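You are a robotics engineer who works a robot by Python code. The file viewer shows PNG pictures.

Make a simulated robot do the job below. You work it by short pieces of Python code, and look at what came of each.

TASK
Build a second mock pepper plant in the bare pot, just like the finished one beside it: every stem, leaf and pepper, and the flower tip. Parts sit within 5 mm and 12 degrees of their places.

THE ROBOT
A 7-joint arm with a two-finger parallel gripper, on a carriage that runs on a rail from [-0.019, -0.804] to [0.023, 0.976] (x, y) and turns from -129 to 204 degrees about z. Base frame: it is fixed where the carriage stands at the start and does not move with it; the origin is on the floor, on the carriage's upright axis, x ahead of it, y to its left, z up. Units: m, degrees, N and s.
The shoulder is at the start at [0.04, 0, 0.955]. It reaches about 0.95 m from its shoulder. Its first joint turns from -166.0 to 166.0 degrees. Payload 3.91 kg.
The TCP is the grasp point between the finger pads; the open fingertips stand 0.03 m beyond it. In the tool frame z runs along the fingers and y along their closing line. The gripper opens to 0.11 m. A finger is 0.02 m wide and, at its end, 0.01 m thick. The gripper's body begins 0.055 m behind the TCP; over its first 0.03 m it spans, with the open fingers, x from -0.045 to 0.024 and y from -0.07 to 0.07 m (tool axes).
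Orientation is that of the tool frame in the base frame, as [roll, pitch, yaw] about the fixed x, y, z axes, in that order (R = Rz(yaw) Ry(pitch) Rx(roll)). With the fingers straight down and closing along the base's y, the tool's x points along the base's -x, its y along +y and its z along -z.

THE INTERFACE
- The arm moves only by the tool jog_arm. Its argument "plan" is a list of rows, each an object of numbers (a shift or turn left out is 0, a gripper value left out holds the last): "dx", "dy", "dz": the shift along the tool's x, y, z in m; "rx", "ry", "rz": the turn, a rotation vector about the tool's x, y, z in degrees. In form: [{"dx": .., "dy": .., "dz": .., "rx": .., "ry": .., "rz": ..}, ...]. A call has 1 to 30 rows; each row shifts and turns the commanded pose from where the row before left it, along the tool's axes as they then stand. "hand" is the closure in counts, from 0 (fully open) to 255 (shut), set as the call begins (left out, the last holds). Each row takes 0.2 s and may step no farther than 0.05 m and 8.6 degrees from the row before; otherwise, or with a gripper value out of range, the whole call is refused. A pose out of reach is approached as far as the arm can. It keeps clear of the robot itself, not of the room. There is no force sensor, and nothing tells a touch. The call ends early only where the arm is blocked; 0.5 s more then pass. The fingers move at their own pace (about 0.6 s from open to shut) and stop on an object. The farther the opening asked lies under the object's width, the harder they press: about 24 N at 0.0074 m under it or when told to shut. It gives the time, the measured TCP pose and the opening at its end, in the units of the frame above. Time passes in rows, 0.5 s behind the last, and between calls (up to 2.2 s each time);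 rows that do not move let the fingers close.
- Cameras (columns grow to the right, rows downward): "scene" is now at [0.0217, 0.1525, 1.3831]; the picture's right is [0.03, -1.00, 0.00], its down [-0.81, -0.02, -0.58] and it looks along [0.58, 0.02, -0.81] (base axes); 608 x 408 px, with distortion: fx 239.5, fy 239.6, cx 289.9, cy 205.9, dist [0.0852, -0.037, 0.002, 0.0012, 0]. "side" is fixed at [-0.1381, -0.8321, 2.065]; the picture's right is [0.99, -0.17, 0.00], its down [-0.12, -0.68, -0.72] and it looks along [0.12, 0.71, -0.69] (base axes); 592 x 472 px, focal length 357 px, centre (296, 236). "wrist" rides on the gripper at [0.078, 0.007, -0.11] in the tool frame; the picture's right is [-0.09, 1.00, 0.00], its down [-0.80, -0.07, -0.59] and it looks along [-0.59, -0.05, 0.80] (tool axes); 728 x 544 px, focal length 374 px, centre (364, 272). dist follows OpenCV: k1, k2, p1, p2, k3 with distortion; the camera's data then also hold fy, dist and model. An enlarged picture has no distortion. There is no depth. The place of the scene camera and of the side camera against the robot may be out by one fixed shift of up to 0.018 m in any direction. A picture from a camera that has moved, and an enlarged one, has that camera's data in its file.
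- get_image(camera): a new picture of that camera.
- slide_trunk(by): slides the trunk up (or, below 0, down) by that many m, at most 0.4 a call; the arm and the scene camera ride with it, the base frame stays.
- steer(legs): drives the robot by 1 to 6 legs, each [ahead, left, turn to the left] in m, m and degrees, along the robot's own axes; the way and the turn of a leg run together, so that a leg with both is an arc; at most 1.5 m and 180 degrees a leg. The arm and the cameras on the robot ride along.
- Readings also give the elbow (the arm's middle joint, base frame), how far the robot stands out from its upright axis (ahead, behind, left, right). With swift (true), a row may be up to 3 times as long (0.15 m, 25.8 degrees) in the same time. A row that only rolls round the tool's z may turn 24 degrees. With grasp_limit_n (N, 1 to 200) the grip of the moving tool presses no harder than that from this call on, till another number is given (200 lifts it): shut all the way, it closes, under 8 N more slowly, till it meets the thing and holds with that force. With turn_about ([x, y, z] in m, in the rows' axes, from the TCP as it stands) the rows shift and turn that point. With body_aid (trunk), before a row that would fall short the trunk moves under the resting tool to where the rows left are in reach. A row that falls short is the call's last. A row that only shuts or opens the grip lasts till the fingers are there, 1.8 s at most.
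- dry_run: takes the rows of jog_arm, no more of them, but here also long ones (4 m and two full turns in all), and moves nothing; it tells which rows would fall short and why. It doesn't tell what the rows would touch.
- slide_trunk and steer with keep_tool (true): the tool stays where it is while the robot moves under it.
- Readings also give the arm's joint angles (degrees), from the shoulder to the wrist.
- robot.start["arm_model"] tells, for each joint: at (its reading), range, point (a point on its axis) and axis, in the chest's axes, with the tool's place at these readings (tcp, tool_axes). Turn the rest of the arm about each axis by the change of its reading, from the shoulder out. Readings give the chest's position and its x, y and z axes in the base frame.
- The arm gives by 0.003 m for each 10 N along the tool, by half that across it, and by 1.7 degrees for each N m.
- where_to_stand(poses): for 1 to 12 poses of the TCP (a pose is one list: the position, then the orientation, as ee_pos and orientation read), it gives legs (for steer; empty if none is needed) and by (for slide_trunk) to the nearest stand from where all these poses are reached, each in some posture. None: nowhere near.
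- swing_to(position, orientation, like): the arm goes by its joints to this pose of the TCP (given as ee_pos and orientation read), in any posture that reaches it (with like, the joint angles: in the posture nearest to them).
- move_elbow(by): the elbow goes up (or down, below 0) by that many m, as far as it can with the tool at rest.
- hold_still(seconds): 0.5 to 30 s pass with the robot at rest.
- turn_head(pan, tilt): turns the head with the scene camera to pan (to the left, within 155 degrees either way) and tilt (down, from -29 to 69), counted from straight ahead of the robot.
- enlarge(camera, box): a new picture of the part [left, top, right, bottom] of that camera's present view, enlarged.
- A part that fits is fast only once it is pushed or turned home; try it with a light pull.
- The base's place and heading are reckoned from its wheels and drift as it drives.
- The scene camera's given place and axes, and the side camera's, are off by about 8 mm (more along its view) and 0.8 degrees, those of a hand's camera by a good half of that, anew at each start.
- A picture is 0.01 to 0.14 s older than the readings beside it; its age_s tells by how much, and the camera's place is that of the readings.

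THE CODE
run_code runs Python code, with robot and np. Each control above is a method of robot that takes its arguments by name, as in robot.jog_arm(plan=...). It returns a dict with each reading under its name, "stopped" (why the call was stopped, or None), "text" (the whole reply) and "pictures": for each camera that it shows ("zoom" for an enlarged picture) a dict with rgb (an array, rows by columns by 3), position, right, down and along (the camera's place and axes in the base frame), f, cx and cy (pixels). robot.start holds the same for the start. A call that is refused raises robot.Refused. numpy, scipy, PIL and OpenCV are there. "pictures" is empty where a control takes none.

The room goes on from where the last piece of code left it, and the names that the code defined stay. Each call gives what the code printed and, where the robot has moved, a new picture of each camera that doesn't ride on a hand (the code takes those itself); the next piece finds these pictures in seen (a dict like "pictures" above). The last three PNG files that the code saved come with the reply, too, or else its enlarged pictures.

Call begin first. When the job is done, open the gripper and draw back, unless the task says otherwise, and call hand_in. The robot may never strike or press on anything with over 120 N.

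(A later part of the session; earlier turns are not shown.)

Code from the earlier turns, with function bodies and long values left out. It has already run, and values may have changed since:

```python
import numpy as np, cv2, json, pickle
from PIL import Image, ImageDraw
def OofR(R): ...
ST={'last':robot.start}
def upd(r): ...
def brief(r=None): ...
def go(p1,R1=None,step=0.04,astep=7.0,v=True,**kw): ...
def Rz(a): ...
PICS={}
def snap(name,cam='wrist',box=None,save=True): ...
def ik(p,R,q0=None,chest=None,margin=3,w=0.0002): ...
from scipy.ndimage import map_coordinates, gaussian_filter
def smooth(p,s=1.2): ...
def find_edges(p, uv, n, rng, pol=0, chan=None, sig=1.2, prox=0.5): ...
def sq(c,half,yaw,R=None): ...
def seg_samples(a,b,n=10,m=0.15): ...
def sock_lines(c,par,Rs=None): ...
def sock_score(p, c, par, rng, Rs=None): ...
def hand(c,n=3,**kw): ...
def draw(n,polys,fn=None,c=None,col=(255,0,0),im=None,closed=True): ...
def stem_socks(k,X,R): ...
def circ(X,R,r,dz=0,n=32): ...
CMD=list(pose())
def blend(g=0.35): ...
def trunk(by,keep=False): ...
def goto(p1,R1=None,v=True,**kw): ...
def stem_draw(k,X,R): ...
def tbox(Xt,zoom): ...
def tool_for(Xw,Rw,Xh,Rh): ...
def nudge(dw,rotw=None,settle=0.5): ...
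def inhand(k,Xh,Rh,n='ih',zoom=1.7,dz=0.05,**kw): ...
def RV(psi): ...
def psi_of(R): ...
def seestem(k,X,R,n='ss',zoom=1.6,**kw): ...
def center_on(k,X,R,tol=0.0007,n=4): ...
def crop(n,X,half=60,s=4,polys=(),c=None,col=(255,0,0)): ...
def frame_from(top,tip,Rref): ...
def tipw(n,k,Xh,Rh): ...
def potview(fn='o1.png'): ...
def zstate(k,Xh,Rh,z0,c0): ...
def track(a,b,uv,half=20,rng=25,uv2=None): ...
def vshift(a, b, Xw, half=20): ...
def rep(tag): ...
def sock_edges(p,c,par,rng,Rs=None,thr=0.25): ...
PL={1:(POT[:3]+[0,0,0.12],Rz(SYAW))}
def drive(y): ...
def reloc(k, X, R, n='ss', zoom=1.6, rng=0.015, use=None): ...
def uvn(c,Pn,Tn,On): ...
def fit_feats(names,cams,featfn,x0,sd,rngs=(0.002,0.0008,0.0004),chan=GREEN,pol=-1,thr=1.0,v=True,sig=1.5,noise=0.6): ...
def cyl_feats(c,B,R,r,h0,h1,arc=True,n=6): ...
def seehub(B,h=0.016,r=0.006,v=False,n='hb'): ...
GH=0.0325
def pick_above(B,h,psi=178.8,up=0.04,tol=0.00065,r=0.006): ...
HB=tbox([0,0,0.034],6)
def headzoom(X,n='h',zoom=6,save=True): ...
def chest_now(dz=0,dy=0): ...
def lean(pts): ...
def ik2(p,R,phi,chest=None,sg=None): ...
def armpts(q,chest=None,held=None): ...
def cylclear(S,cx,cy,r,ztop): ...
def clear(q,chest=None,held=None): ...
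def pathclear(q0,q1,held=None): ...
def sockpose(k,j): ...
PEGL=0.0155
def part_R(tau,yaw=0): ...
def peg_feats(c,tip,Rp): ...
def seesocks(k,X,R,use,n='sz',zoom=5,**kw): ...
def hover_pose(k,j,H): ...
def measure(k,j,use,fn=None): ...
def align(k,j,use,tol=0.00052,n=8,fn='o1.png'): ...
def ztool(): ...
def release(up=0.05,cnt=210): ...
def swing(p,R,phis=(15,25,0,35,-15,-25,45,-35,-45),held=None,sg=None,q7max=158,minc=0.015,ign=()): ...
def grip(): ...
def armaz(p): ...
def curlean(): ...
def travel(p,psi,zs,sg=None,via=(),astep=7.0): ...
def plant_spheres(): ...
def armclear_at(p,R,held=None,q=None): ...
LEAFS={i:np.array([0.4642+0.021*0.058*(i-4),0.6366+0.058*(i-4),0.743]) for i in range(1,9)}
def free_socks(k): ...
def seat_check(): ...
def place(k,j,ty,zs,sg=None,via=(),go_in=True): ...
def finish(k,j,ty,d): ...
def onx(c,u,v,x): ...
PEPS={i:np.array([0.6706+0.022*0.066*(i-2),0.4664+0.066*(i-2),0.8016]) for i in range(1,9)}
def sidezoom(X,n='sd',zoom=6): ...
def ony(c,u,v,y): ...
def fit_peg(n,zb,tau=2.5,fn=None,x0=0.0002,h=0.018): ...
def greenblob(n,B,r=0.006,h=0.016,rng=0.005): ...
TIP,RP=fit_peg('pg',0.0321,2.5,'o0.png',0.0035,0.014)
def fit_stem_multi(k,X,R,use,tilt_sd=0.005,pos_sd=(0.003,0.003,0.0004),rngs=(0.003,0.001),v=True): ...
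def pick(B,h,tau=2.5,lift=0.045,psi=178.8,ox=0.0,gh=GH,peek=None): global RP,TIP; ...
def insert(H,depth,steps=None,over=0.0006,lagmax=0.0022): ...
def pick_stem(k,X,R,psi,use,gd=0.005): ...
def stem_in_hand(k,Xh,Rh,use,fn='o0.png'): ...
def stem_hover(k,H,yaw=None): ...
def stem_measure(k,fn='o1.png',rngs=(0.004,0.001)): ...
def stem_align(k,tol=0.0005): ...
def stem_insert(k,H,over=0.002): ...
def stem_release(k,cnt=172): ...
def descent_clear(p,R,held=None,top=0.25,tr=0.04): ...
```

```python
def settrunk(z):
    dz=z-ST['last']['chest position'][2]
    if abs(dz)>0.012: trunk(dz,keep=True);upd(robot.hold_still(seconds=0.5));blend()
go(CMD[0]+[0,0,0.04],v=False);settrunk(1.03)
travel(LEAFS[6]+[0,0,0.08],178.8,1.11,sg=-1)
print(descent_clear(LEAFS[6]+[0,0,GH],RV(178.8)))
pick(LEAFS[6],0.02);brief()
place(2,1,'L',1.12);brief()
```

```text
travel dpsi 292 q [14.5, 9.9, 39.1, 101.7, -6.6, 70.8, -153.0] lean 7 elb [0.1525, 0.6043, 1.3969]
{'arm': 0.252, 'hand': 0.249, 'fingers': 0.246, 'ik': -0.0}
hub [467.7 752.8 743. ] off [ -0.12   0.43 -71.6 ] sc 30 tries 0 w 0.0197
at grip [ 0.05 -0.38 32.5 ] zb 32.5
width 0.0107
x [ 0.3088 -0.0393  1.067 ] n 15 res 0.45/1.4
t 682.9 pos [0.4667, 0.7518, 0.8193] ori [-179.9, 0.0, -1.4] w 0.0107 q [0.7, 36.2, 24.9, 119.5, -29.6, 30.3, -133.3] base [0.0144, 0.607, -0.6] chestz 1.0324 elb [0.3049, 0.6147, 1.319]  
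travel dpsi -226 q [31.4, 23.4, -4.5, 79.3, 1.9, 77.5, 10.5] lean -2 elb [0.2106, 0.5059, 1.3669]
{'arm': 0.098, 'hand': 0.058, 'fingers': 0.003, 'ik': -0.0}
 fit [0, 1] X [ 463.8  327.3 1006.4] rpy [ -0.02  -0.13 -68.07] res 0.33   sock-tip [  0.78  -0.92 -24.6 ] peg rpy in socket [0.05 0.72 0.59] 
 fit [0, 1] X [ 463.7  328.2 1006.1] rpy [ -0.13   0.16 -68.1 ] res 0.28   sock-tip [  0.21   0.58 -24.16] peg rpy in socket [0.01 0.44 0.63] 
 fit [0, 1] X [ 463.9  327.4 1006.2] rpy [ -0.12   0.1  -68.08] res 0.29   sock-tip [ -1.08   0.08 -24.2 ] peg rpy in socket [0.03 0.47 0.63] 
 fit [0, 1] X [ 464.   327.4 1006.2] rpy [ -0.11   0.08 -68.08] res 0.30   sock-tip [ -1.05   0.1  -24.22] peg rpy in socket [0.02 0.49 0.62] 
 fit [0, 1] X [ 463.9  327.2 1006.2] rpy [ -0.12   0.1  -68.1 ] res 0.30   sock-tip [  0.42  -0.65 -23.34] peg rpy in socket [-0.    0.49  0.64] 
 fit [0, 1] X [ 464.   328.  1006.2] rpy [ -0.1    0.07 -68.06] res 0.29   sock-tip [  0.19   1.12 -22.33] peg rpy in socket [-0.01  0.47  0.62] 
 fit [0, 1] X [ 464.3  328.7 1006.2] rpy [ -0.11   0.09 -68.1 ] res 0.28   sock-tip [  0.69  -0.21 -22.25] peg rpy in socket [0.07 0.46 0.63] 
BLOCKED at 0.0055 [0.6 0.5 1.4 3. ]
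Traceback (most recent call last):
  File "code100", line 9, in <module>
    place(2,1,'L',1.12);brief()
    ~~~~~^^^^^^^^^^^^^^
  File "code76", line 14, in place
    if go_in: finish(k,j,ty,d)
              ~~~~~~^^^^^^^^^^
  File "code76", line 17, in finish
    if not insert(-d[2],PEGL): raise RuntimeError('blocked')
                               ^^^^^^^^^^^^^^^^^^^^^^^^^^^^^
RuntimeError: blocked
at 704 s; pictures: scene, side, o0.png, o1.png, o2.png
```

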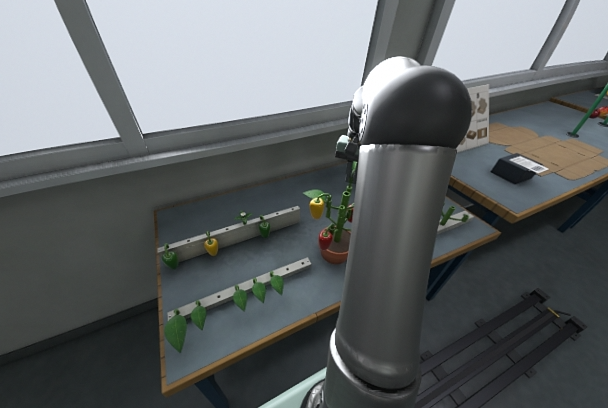

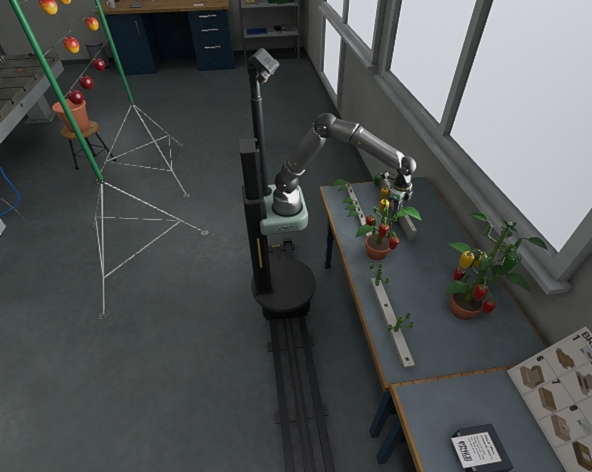

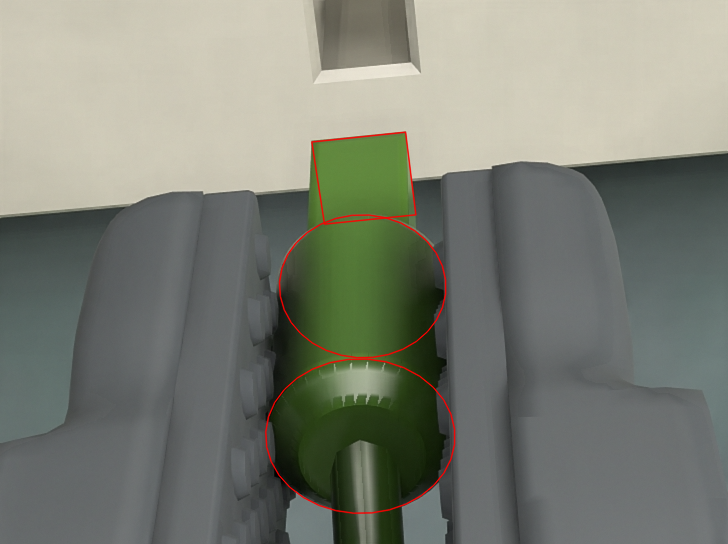

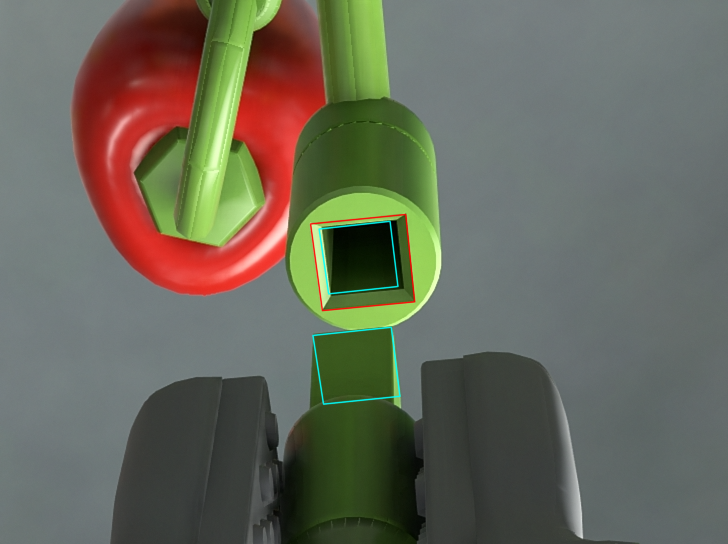

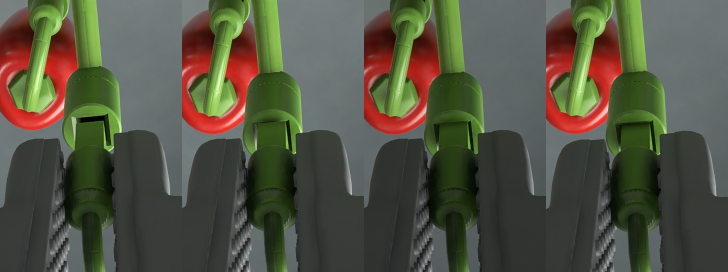

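```python
trunk(0.02)
snap('pg2','wrist',HB,False);print(TIP*1000);TIP2,RP2=fit_peg('pg2',TIP[2]-PEGL,2.5,'o0.png',TIP[0]-0.0007)
def align(k,j,use,n=16,fn='o1.png',aim=-0.0001):
    for i in range(n):
        import io,contextlib;buf=io.StringIO()
        with contextlib.redirect_stdout(buf): d,rel,XR,ok=measure(k,j,use,fn)
        if not ok: print(buf.getvalue());raise RuntimeError('target not seen')
        Rs=Rz(OofR(sockpose(k,j)[1])[2]);dl=Rs.T@d-[aim,0,0];e=Rs@dl
        if abs(rel[2])>0.9:
            nudge([e[0],e[1],0],[0,0,-rel[2]]);continue
        tol=0.00033+0.000025*max(0,i-5)
        if max(abs(dl[:2]))<tol: print(buf.getvalue().strip(),'| local',((Rs.T@d)*1000).round(2),'tries',i);return d,XR
        dz=(d[2]+0.024)*0.5
        if i>=3 and i%2==1: nudge([e[0]*.8,e[1]*.8,dz],[0,0,np.random.uniform(-.5,.5)-rel[2]*.7])
        else: nudge([e[0]*0.9,e[1]*0.9,dz])
    print(buf.getvalue());raise RuntimeError('no alignment')
d,XR=align(2,1,free_socks(2))
```

```text
[ 0.3088 -0.0393 47.998 ]
x [0.4225 0.0306 0.841 ] n 15 res 0.08/1.0
fit [0, 1] X [ 464.1  328.1 1006.3] rpy [ -0.09   0.03 -67.92] res 0.28   sock-tip [  0.07  -0.35 -24.28] peg rpy in socket [ 0.02  0.61 -0.18] | local [  0.31  -0.19 -24.28] tries 9
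at 714 s; pictures: scene, side, o0.png, o1.png
```

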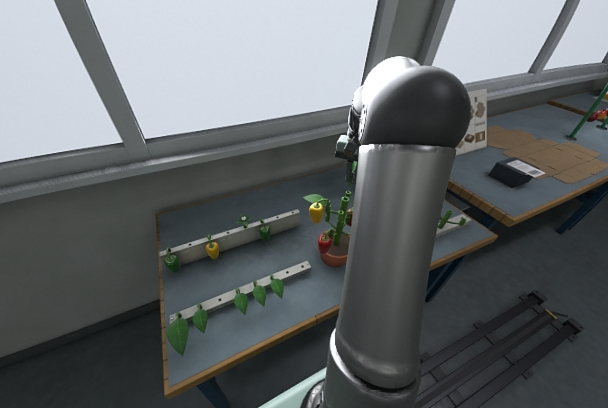

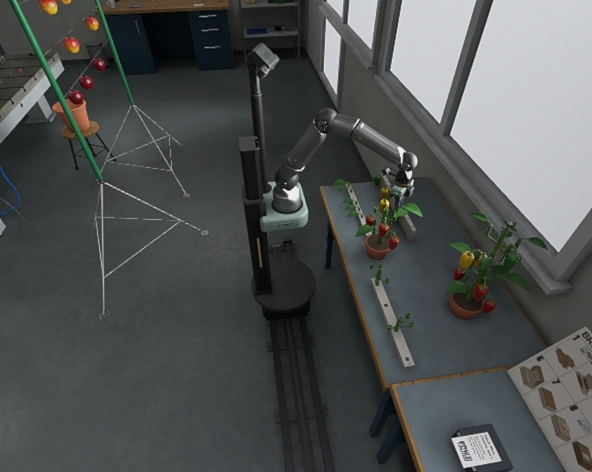

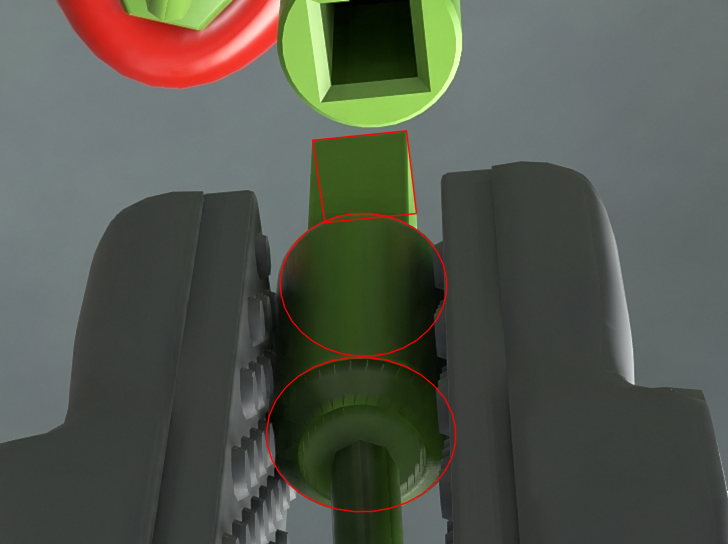

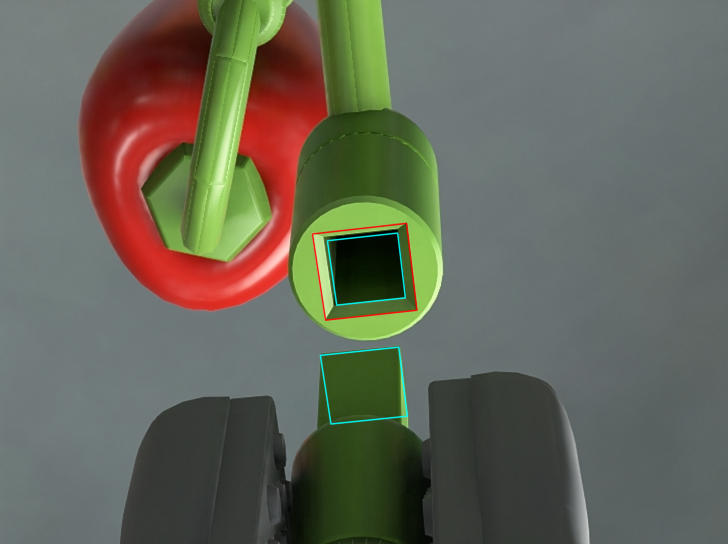

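```python
TIP,RP=TIP2,RP2
import io,contextlib
def align(k,j,use,n=22,fn='o1.png',aim=-0.00012):
    for i in range(n):
        buf=io.StringIO()
        with contextlib.redirect_stdout(buf): d,rel,XR,ok=measure(k,j,use,fn)
        if not ok: print(buf.getvalue());raise RuntimeError('target not seen')
        Rs=Rz(OofR(sockpose(k,j)[1])[2]);dl=Rs.T@d-[aim,0,0]
        g=0.00001*max(0,i-6)
        if abs(dl[0])<0.00028+g and abs(dl[1])<0.00036+g and abs(rel[2])<0.9 and abs(rel[0])<1.0 and -0.6<rel[1]<1.5:
            print(buf.getvalue().strip(),'| local',((Rs.T@d)*1000).round(2),'tries',i);return d,XR
        # a turn about the TCP swings the tip: +pitch moves it inward, +roll moves it towards +y of the socket
        rot=np.array([0,0,-rel[2] if abs(rel[2])>0.6 else 0.])
        if abs(rel[0])>0.7: rot[0]=-rel[0]
        if not -0.3<rel[1]<1.2: rot[1]=0.5-rel[1]
        if not rot.any() and max(abs(dl[:2]))<0.0007:
            if abs(dl[0])>0.00028 and -0.3<rel[1]-np.sign(dl[0])*0.5<1.2: rot[1]=-np.sign(dl[0])*0.5
            if abs(dl[1])>0.00036 and abs(rel[0]+np.sign(dl[1])*0.5)<0.75: rot[0]=np.sign(dl[1])*0.5
        mv=dl[:2]-np.radians(np.array([-rot[1],rot[0]]))*TIP[2]
        if rot.any() and max(abs(mv))<0.00036: mv=mv*0
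        e=Rs@np.r_[mv*0.9,0];dz=(d[2]+0.024)*0.5 if abs(d[2]+0.024)>0.0015 else 0
        nudge([e[0],e[1],dz],Rs@rot)
    print(buf.getvalue());raise RuntimeError('no alignment')
d,XR=align(2,1,free_socks(2));finish(2,1,'L',d);sidezoom((0.47,0.33,0.95));
```

```text
fit [0, 1] X [ 463.9  327.4 1006.3] rpy [ -0.08  -0.01 -67.93] res 0.31   sock-tip [  0.1    0.04 -24.32] peg rpy in socket [0.09 0.47 0.09] | local [  0.04   0.09 -24.32] tries 8
lags [ 1.  -0.  -0.   0.1 -0.2  0.3  0.   0.4]
extra 1 mm: cup shift px [1.9 4.6] (free would be +5.5) hub [0. 0.]
extra 1 mm: cup shift px [-0.  -0.4] (free would be +5.5) hub [0.1 0. ]
at 732 s; pictures: scene, side, o2.png, sd.png
```

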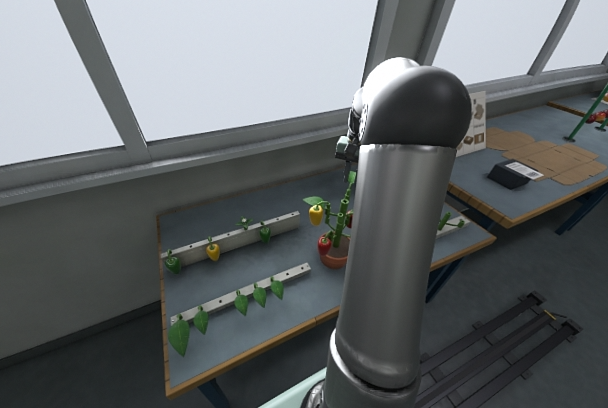

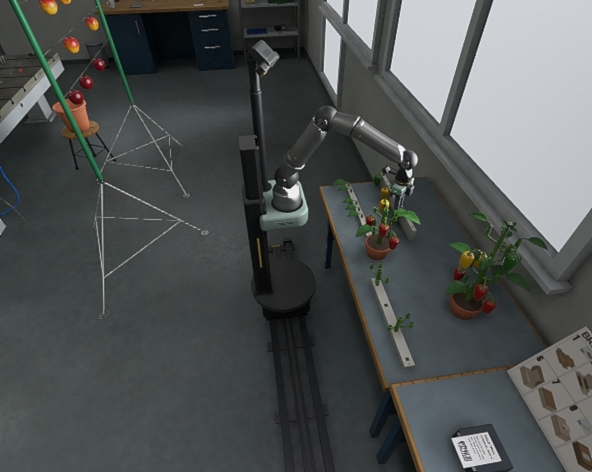

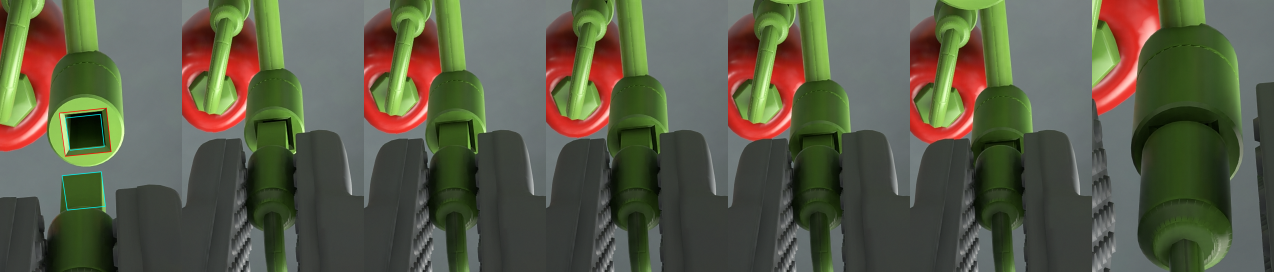

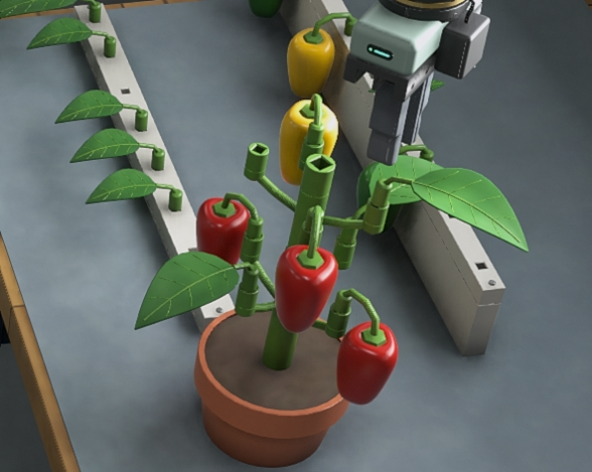

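```python
go(CMD[0]+[0,0,0.04],v=False);settrunk(1.03)
travel(LEAFS[8]+[0,0,0.08],178.8,1.11,sg=-1)
pick(LEAFS[8],0.02);brief()
place(2,3,'L',1.12,sg=-1);brief();sidezoom((0.47,0.33,0.95));
```

```text
travel dpsi 227 q [2.4, 20.2, 45.7, 91.6, -15.0, 74.4, -133.8] lean 17 elb [0.2104, 0.6261, 1.3763]
hub [469.5 868.8 743. ] off [ -0.38  -0.19 -73.24] sc 30 tries 1 w 0.0186
at grip [-0.44  0.29 32.44] zb 32.5
width 0.0106
x [ 0.0358  0.1671 -0.2776] n 15 res 0.24/0.9
t 755.3 pos [0.4697, 0.8685, 0.8204] ori [-179.9, -0.1, -1.2] w 0.0106 q [-8.8, 42.7, 31.1, 109.0, -35.1, 37.9, -117.8] base [0.0144, 0.607, -0.6] chestz 1.0328 elb [0.3317, 0.6672, 1.2893]  
travel dpsi -46 q [45.0, 9.5, 14.9, 99.6, -2.5, 71.5, -162.9] lean 3 elb [0.1288, 0.5439, 1.4011]
{'arm': 0.097, 'hand': 0.058, 'fingers': 0.003, 'ik': -0.0}
fit [0, 3] X [ 464.5  326.6 1006.3] rpy [  0.07  -0.05 -67.95] res 0.43   sock-tip [  0.08   0.29 -25.25] peg rpy in socket [ 0.39  0.03 -0.19] | local [  0.16  -0.26 -25.25] tries 7
BLOCKED at 0.0055 [-0.1 -0.2  1.4  2.7]
Traceback (most recent call last):
  File "code103", line 5, in <module>
    place(2,3,'L',1.12,sg=-1);brief();sidezoom((0.47,0.33,0.95));
    ~~~~~^^^^^^^^^^^^^^^^^^^^
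  File "code76", line 14, in place
    if go_in: finish(k,j,ty,d)
              ~~~~~~^^^^^^^^^^
  File "code76", line 17, in finish
    if not insert(-d[2],PEGL): raise RuntimeError('blocked')
                               ^^^^^^^^^^^^^^^^^^^^^^^^^^^^^
RuntimeError: blocked
at 774 s; pictures: scene, side, o0.png, o1.png, o2.png
```

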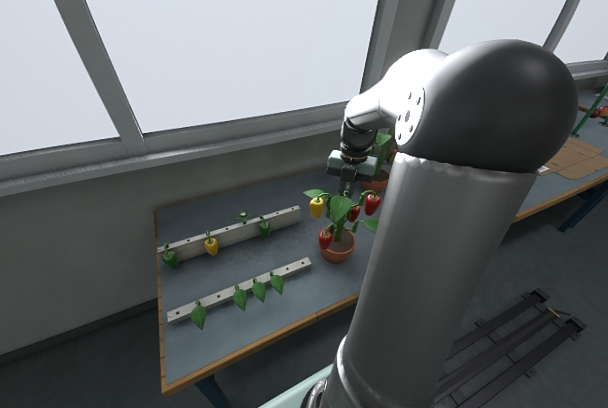

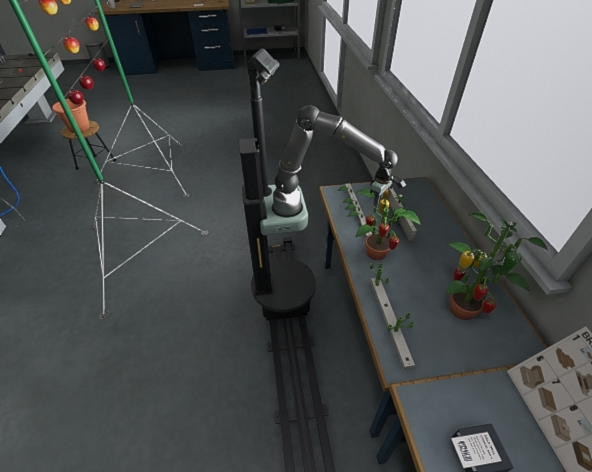

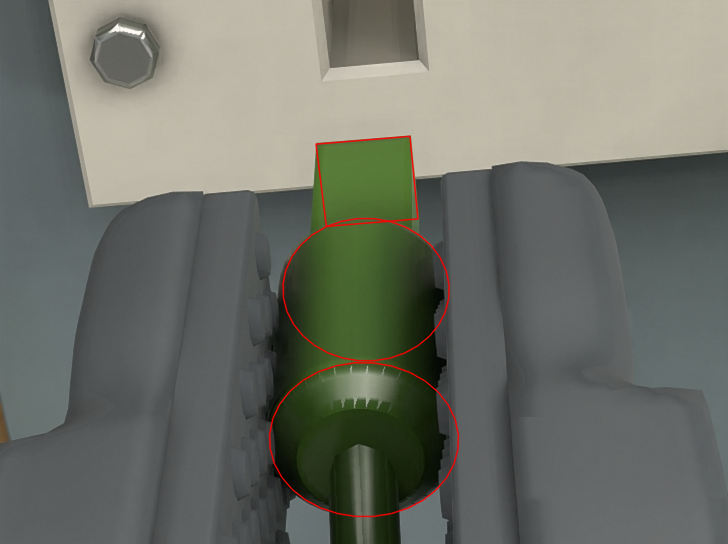

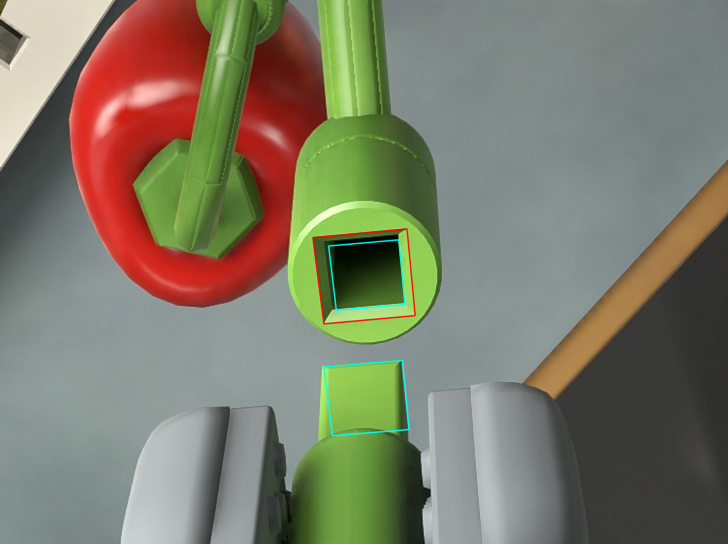

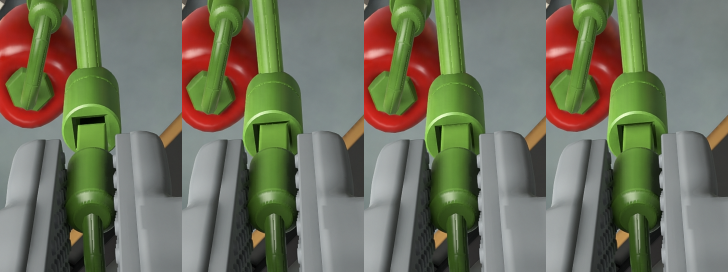

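```python
Image.fromarray(cv2.resize(PICS['zz']['rgb'][150:380,250:480],None,fx=3,fy=3,interpolation=cv2.INTER_CUBIC)).save('o1.png')
snap('n0','wrist',tbox([0,0,0.05],6))
```

```text
at 774 s; pictures: o1.png, n0.png
```

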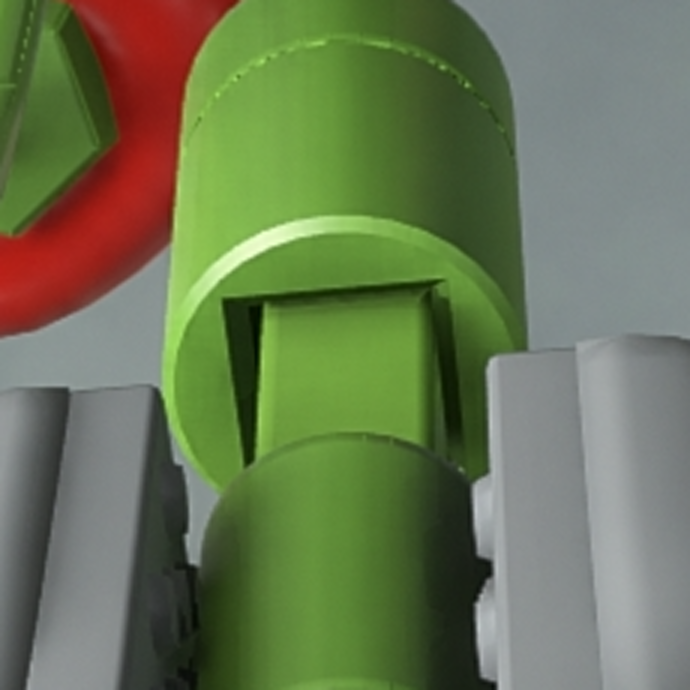

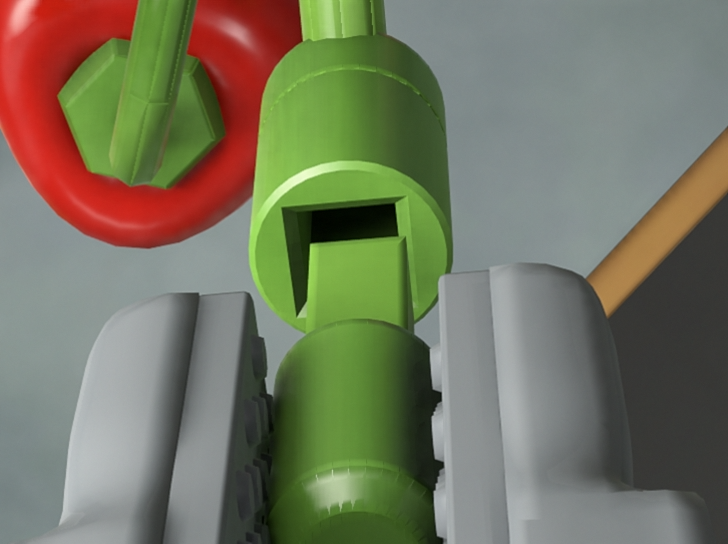

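```python
trunk(0.02)
snap('pg2','wrist',HB,False);print(TIP*1000);TIP2,RP2=fit_peg('pg2',TIP[2]-PEGL,2.5,'o0.png',TIP[0]-0.0007)
def ms(k,j):
    with contextlib.redirect_stdout(io.StringIO()): d,rel,XR,ok=measure(k,j,free_socks(k))
    return (d*1000).round(2),rel.round(2)
print(ms(2,3))
for leg in ([0,0.0005,0],[0,0.0005,0],[0,-0.0003,0],[0,-0.0003,0],[0,0,0.05],[0,0,0.05],[0,0,-0.1],[0,0.002,0],[0,-0.002,0]):
    t0=ST['last']['clock']
    try: r=upd(robot.steer(legs=[leg]))
    except robot.Refused as e: print(leg,'refused',e);continue
    upd(robot.hold_still(seconds=0.5));print(leg,ms(2,3),r['robot x, y, heading'],r['stopped'],round(ST['last']['clock']-t0,1))
```

```text
[ 0.0358  0.1671 47.979 ]
x [0.1308 0.0047 0.3182] n 15 res 0.38/1.8
(array([  0.57,   0.19, -24.37]), array([ 0.27,  0.24, -0.17]))
[0, 0.0005, 0] (array([  0.5 ,   0.18, -24.53]), array([ 0.25,  0.2 , -0.17])) [0.0144, 0.607, -0.6] None 1.0
[0, 0.0005, 0] (array([  0.51,   0.17, -24.52]), array([ 0.27,  0.2 , -0.18])) [0.0144, 0.607, -0.6] None 1.1
[0, -0.0003, 0] (array([  0.51,   0.17, -24.53]), array([ 0.25,  0.2 , -0.17])) [0.0144, 0.607, -0.6] None 1.0
[0, -0.0003, 0] (array([  0.51,   0.18, -24.53]), array([ 0.25,  0.2 , -0.17])) [0.0144, 0.607, -0.6] None 0.9
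[0, 0, 0.05] (array([  0.51,   0.17, -24.54]), array([ 0.26,  0.19, -0.17])) [0.0144, 0.607, -0.6] None 1.0
[0, 0, 0.05] (array([  0.51,   0.17, -24.53]), array([ 0.26,  0.2 , -0.17])) [0.0144, 0.607, -0.6] None 1.0
[0, 0, -0.1] (array([  0.97,   0.89, -24.45]), array([ 0.24,  0.13, -0.27])) [0.0144, 0.607, -0.8] None 1.1
[0, 0.002, 0] (array([  0.94,  -1.12, -24.39]), array([ 0.22,  0.1 , -0.26])) [0.0156, 0.6102, -0.9] None 1.1
[0, -0.002, 0] (array([  0.91,  -0.08, -24.5 ]), array([ 0.23,  0.15, -0.26])) [0.0159, 0.6074, -0.6] None 1.1
at 784 s; pictures: scene, side, o0.png
```

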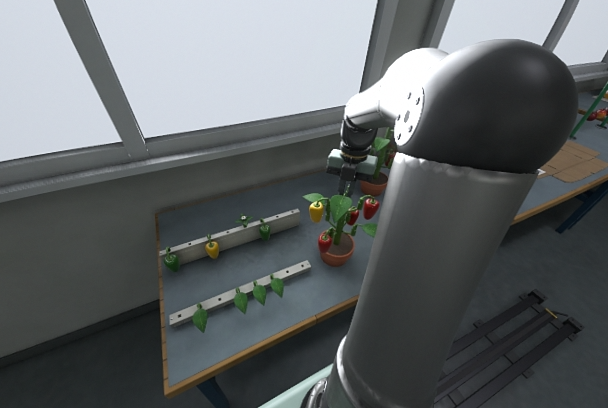

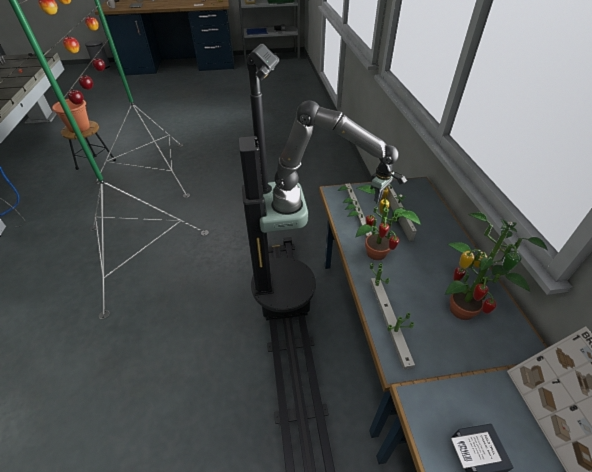

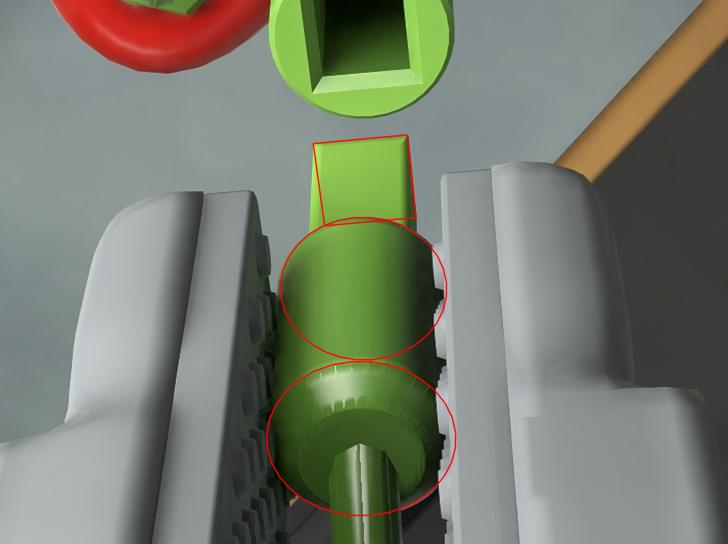

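```python
TIP,RP=TIP2,RP2
align.__defaults__=(22,'o1.png',-0.00045)
blend()
d,XR=align(2,3,free_socks(2));finish(2,3,'L',d);sidezoom((0.47,0.33,0.95));
```

```text
fit [0, 3] X [ 464.2  327.5 1006.3] rpy [  0.05   0.07 -67.93] res 0.44   sock-tip [  0.62  -0.29 -24.48] peg rpy in socket [-0.17  0.05  0.32] | local [ -0.64  -0.26 -24.48] tries 1
lags [ 0.5 -0.4 -0.6 -0.3  0.6  0.1  0.1 -0.5]
extra 1 mm: cup shift px [1.1 5.2] (free would be +5.5) hub [-0.  0.]
extra 1 mm: cup shift px [0.1 0.3] (free would be +5.5) hub [0.  0.1]
at 795 s; pictures: scene, side, o2.png, sd.png
```

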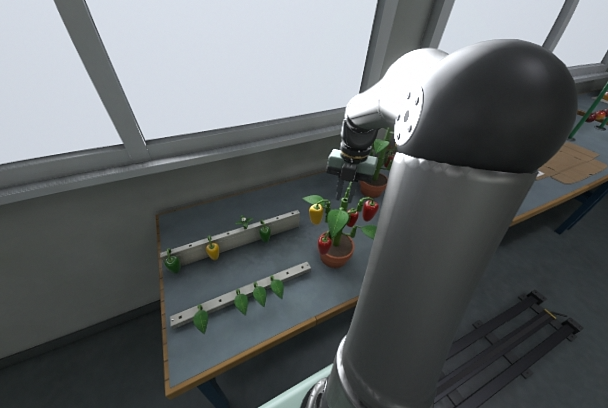

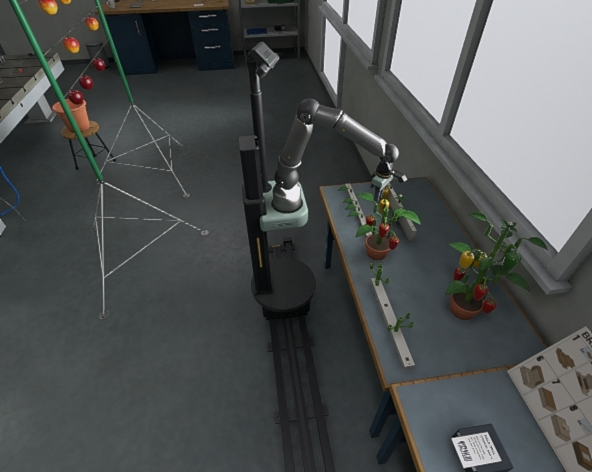

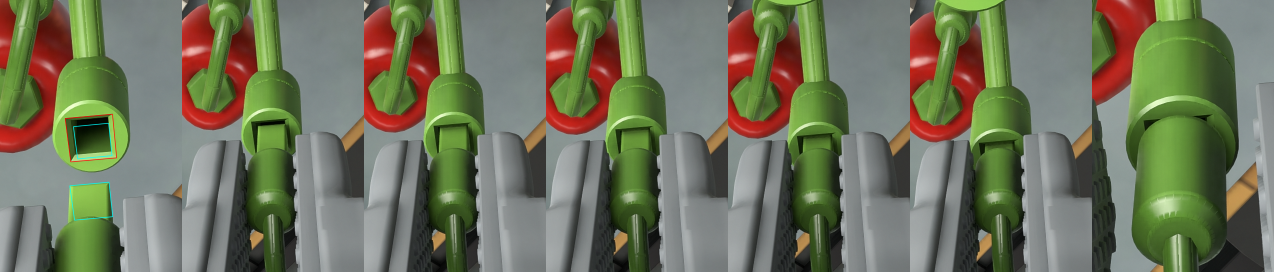

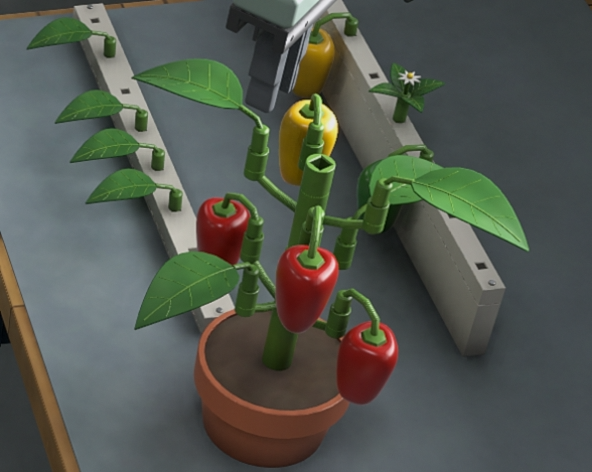

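```python
travel((0.42,0.45,1.16),0,1.16)
hand(182,n=4)
drive(0.05)
X3,R3=np.array([0.394,0.1243,0.840]),Rz(178.7)
travel(X3+[0,0,0.09],-1.3,1.14)
print(descent_clear(X3+[0,0,0.005],RV(-1.3)))
goto(X3+[0,0,0.09],RV(-1.3),step=0.03)
o=reloc(3,X3,R3,rng=0.008);draw('ss',stem_draw(3,*o),'o1.png');
```

```text
travel dpsi -132 q [34.7, 0.3, 12.5, 104.2, -0.2, 75.3, -23.1] lean 0 elb [0.0877, 0.5901, 1.4208]
t 806.0 pos [0.4091, -0.1093, 1.1608] ori [-179.7, 0.2, -179.6] w 0.0314 q [34.7, 0.3, 12.5, 104.2, -0.2, 75.3, -23.1] base [-0.0011, 0.0517, -0.6] chestz 1.0388 elb [0.0773, 0.0286, 1.4181]  
travel dpsi -2 q [17.8, -4.7, 29.2, 112.3, 2.6, 71.9, 11.1] lean -3 elb [0.047, 0.065, 1.4207]
{'arm': 0.056, 'hand': 0.028, 'fingers': 0.042, 'ik': -0.0}
t 811.2 pos [0.3931, 0.1231, 0.9309] ori [180.0, -0.1, 178.8] w 0.0314 q [15.1, 13.8, 30.3, 131.4, -11.2, 37.2, 24.1] base [-0.0011, 0.0517, -0.6] chestz 1.0391 elb [0.1616, 0.031, 1.4021]  
coarse 3.5 [-1.4 -0.2  0. ]
fit [0, 3, 4] X [393.0775 124.9807 840.037 ] rpy [  0.04  -0.63 178.73] res 0.19/0.8 sd [0.16 0.08 0.3 ]
at 811 s; pictures: scene, side, o1.png
```

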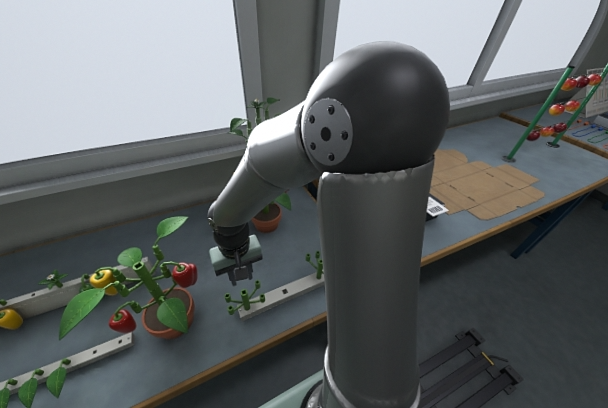

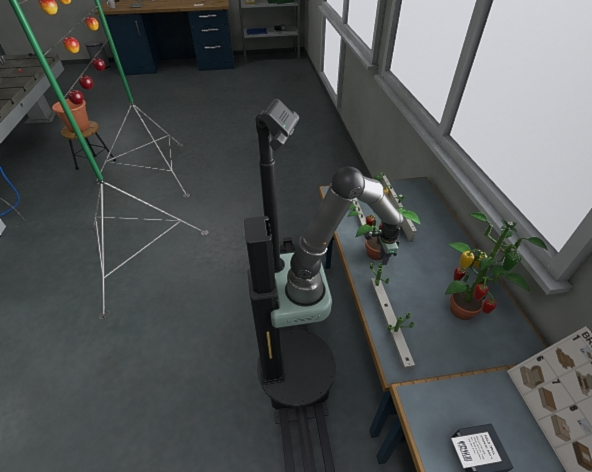

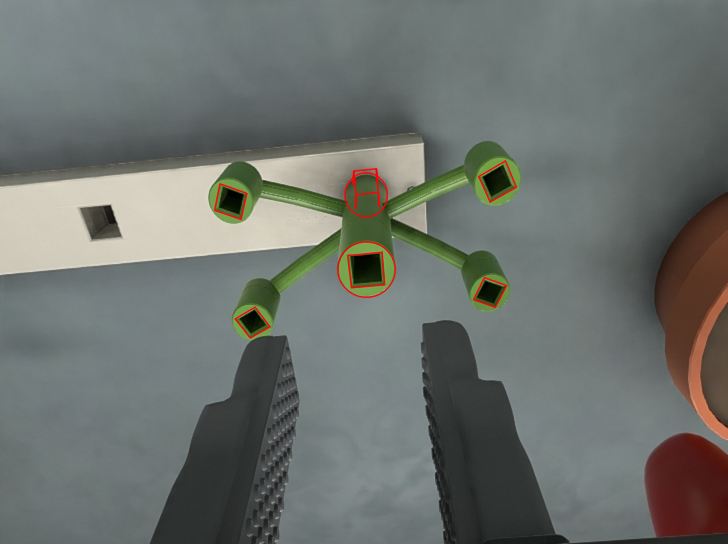

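```python
Xh0,Rh0=pick_stem(3,np.r_[o[0][:2],0.840],Rz(178.7),-1.3,[0,1,2,3,4])
Xh,Rh=stem_in_hand(3,Xh0,Rh0,[0,1,2,3,4])
PL[2]=(np.array([0.4642,0.3274,1.0061]),Rz(292.2))
p,R=stem_hover(3,0.055,292.2-180);print(p,psi_of(R))
go(CMD[0]+[0,-0.02,0.10],step=0.03,v=False)
travel(p,psi_of(R),1.20);goto(p,R,step=0.02)
def stem_align(k,n=20):
    for i in range(n):
        buf=io.StringIO()
        with contextlib.redirect_stdout(buf): d,dy,XR=stem_measure(k)
        if abs(dy)>0.7: nudge([d[0],d[1],0],[0,0,dy]);continue
        if max(abs(XR[1].T@d)[:2])<0.0003+0.000015*max(0,i-4): print(buf.getvalue().strip(),'tries',i);return d,XR
        rot=np.zeros(3)
        if i%3==2: rot=np.array([0,0,np.sign(dy)*0.5])
        nudge([d[0]*.9,d[1]*.9,np.random.uniform(-.0007,.0007)],rot)
    print(buf.getvalue());raise RuntimeError('no alignment')
d,XR=stem_align(3)
```

```text
offset [  0.39   0.55 -44.76] [0, 2, 3, 4] tries 2
 fit [0, 2, 3, 4] X [393.2 125.4 839.8] rpy [  0.01  -0.01 178.66] res 0.58 [-0.29  0.67  5.46] [-179.92   -0.06    0.11]
width 0.0187
in hand [0, 1, 2, 3, 4] [-0.44  0.09  5.57] [179.88  -0.09   0.13] tip [ -0.62   0.33 119.07]
[0.464  0.3278 1.1802] -67.67331127904994
travel dpsi -66 q [-5.4, 20.4, 40.2, 77.1, -12.9, 87.4, 111.4] lean 16 elb [0.1974, 0.0858, 1.3861]
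t 829.6 pos [0.4633, 0.3265, 1.1792] ori [-179.8, -0.1, 112.5] w 0.0187 q [-5.0, 20.2, 39.7, 80.7, -12.8, 83.9, 111.3] base [-0.0011, 0.0517, -0.6] chestz 1.0405 elb [0.1945, 0.0832, 1.3881]  
fit [0] X [ 465.2  327.9 1006.2] rpy [ -0.    -0.01 -67.37] res 0.50  sock-tip [  0.36  -0.02 -55.46] dyaw 0.29 stem rpy [  0.11   0.03 112.34] tries 8
at 837 s; pictures: scene, side, o0.png, o1.png
```

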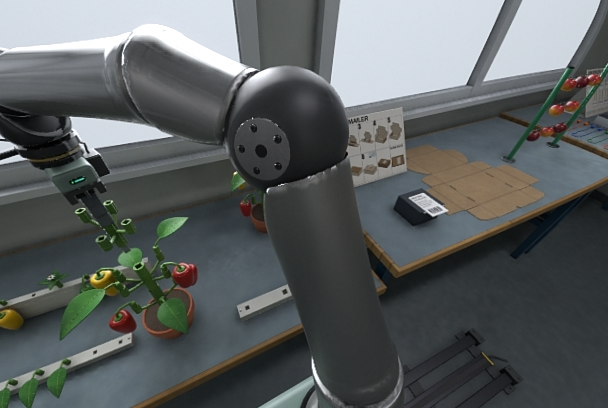

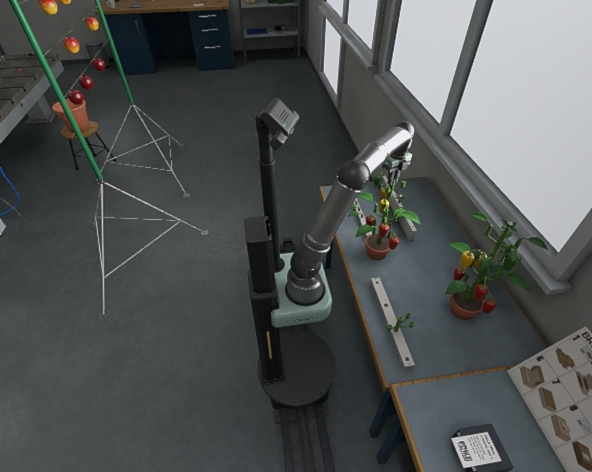

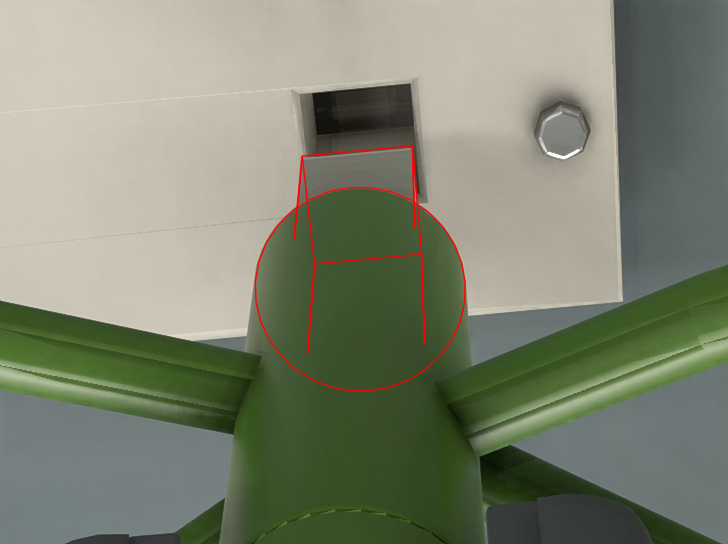

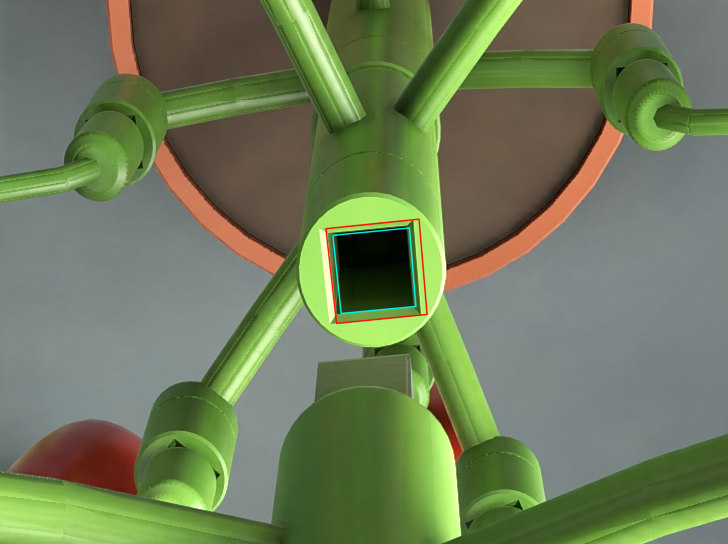

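```python
X,R=XR;s=stem_socks(2,X,R)[0]
a=crop('sz0',X,85,4);b=crop('sz0',X,85,4,[sq(X,s[4],0,R),sq(X-[0,0,s[6]],s[5],0,R),circ(X,R,0.0107)])
Image.fromarray(np.hstack([a,b])).save('o1.png')
```

```text
at 837 s; pictures: o1.png
```

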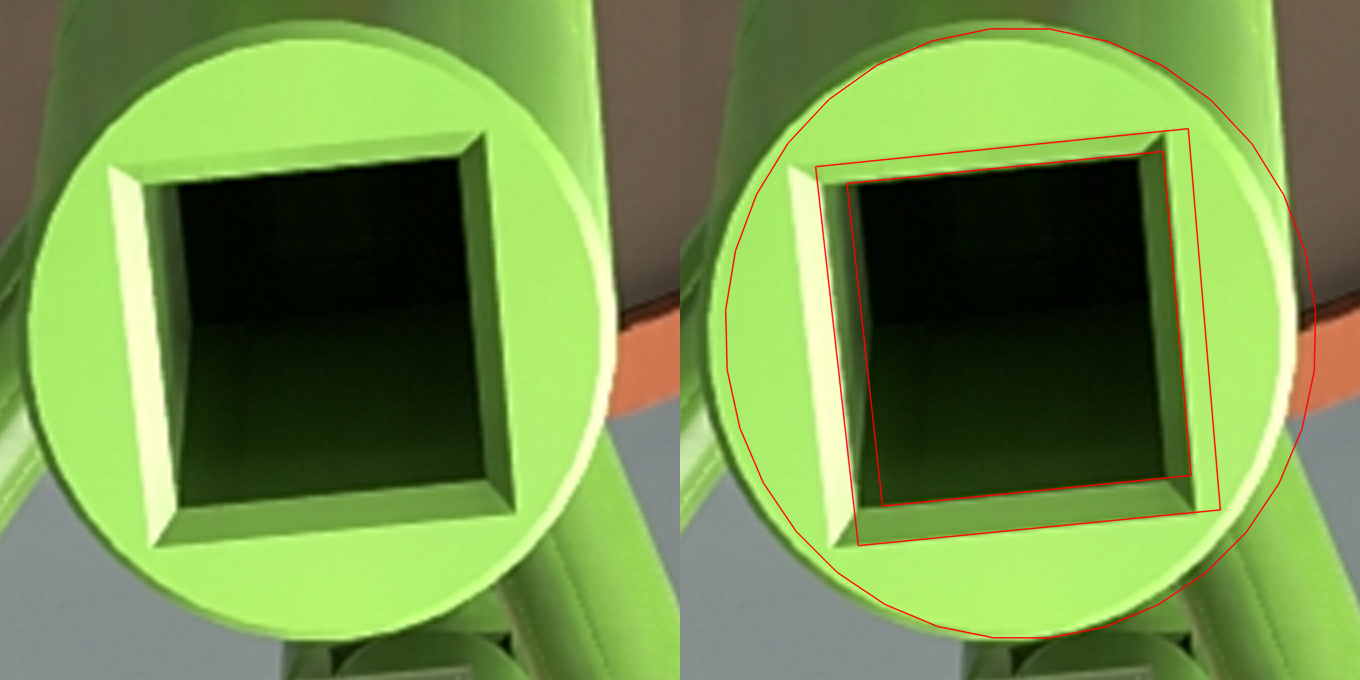

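```python
def gradimg(p):
    if '_gr' not in p:
        g=np.log(12+smooth(p,1.0));p['_gr']=(np.gradient(g,axis=1),np.gradient(g,axis=0))
    return p['_gr']
def sock_edges(p,c,par,rng,Rs=None,thr=0.25):
    sh,con=sock_score(p,c,par,rng,Rs)
    if con<thr: return []
    O,I,nO,nI,gap=sock_lines(c,par,Rs);sz=np.linalg.norm(O[0]-O[2])/1.41;L=[]
    for i in range(4):
        if gap[i]>2.5: L+=[(1,i,I,nI),(0,i,O,nO)]
        elif gap[i]<0.5: L+=[(0,i,O,nO)]
        else: L+=[(1,i,I,nI)]
    gx,gy=gradimg(p);m=max(3,sz*0.17);t=np.arange(-m,m+.01,0.5);D=sh+np.stack(np.meshgrid(t,t),-1).reshape(-1,1,2);tot=0
    for w,i,Pg,n in L:
        Q=seg_samples(Pg[i],Pg[(i+1)%4],7,.12)[None]+D;gn=gx*n[i][0]+gy*n[i][1]
        v=np.stack([map_coordinates(gn[...,ch],[Q[...,1]-.5,Q[...,0]-.5],order=1,mode='nearest') for ch in range(3)],-1).mean(1)
        a=np.linalg.norm(v,axis=-1)
        if w==1: a=np.where(v[:,1]>0,a,0)
        tot=tot+np.log(0.01+a)
    sh=D[tot.argmax(),0];out=[]
    for w,i,Pg,n in L:
        uv=seg_samples(Pg[i],Pg[(i+1)%4],5,.25)+sh;both=gap[i]>2.5
        e,st=find_edges(p,uv,np.tile(n[i],(5,1)),max(2,min(gap[i]*0.45,4)) if both else 3,1 if w==1 else 0,sig=1.0)
        if (st>1.2).sum()>=3: out.append((w,i,e[st>1.2]))
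    return out
d,dy,XR=stem_measure(3);d,XR=stem_align(3)
X,R=XR;s=stem_socks(2,X,R)[0]
Image.fromarray(crop('sz0',X,85,3,[sq(X,s[4],0,R),sq(X-[0,0,s[6]],s[5],0,R),circ(X,R,0.0107)])).save('o1.png')
```

```text
fit [0] X [ 464.4  327.5 1006.2] rpy [  0.    -0.02 -67.66] res 0.30  sock-tip [ -0.5   -0.38 -55.45] dyaw -0.01 stem rpy [  0.11   0.03 112.34]
fit [0] X [ 463.5  326.6 1006.2] rpy [ -0.    -0.01 -67.63] res 0.24  sock-tip [ -0.32   0.07 -53.62] dyaw 0.56 stem rpy [  0.08   0.1  111.81] tries 6
at 843 s; pictures: scene, side, o1.png
```

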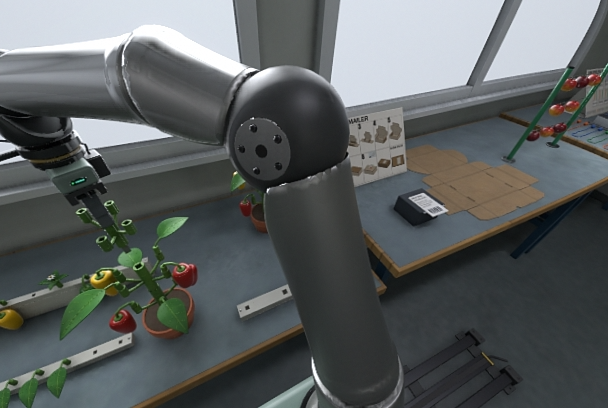

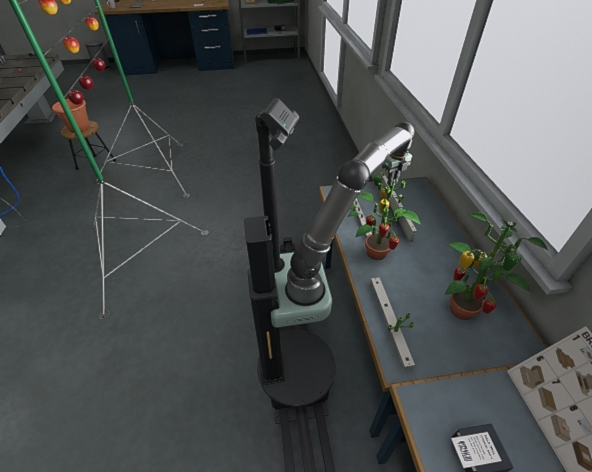

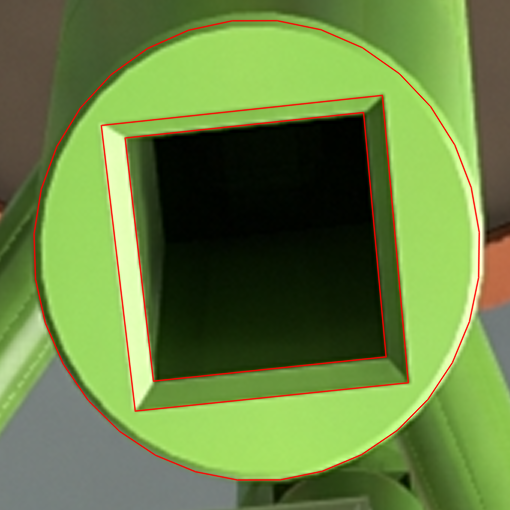

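```python
if stem_insert(3,-d[2]):
    o=stem_release(3,182);sidezoom((0.47,0.33,1.0))
```

```text
lags [0.6 0.6 0.1 0.  0.1 0.5 0.3 1.9] slip px [ 0.  -0.1] top z 1096.2
 fit [0, 1, 2, 3, 4] X [ 464.1  327.9 1095.7] rpy [ -0.27   0.05 -68.25] res 0.69
at 852 s; pictures: scene, side, o2.png, sd.png
```

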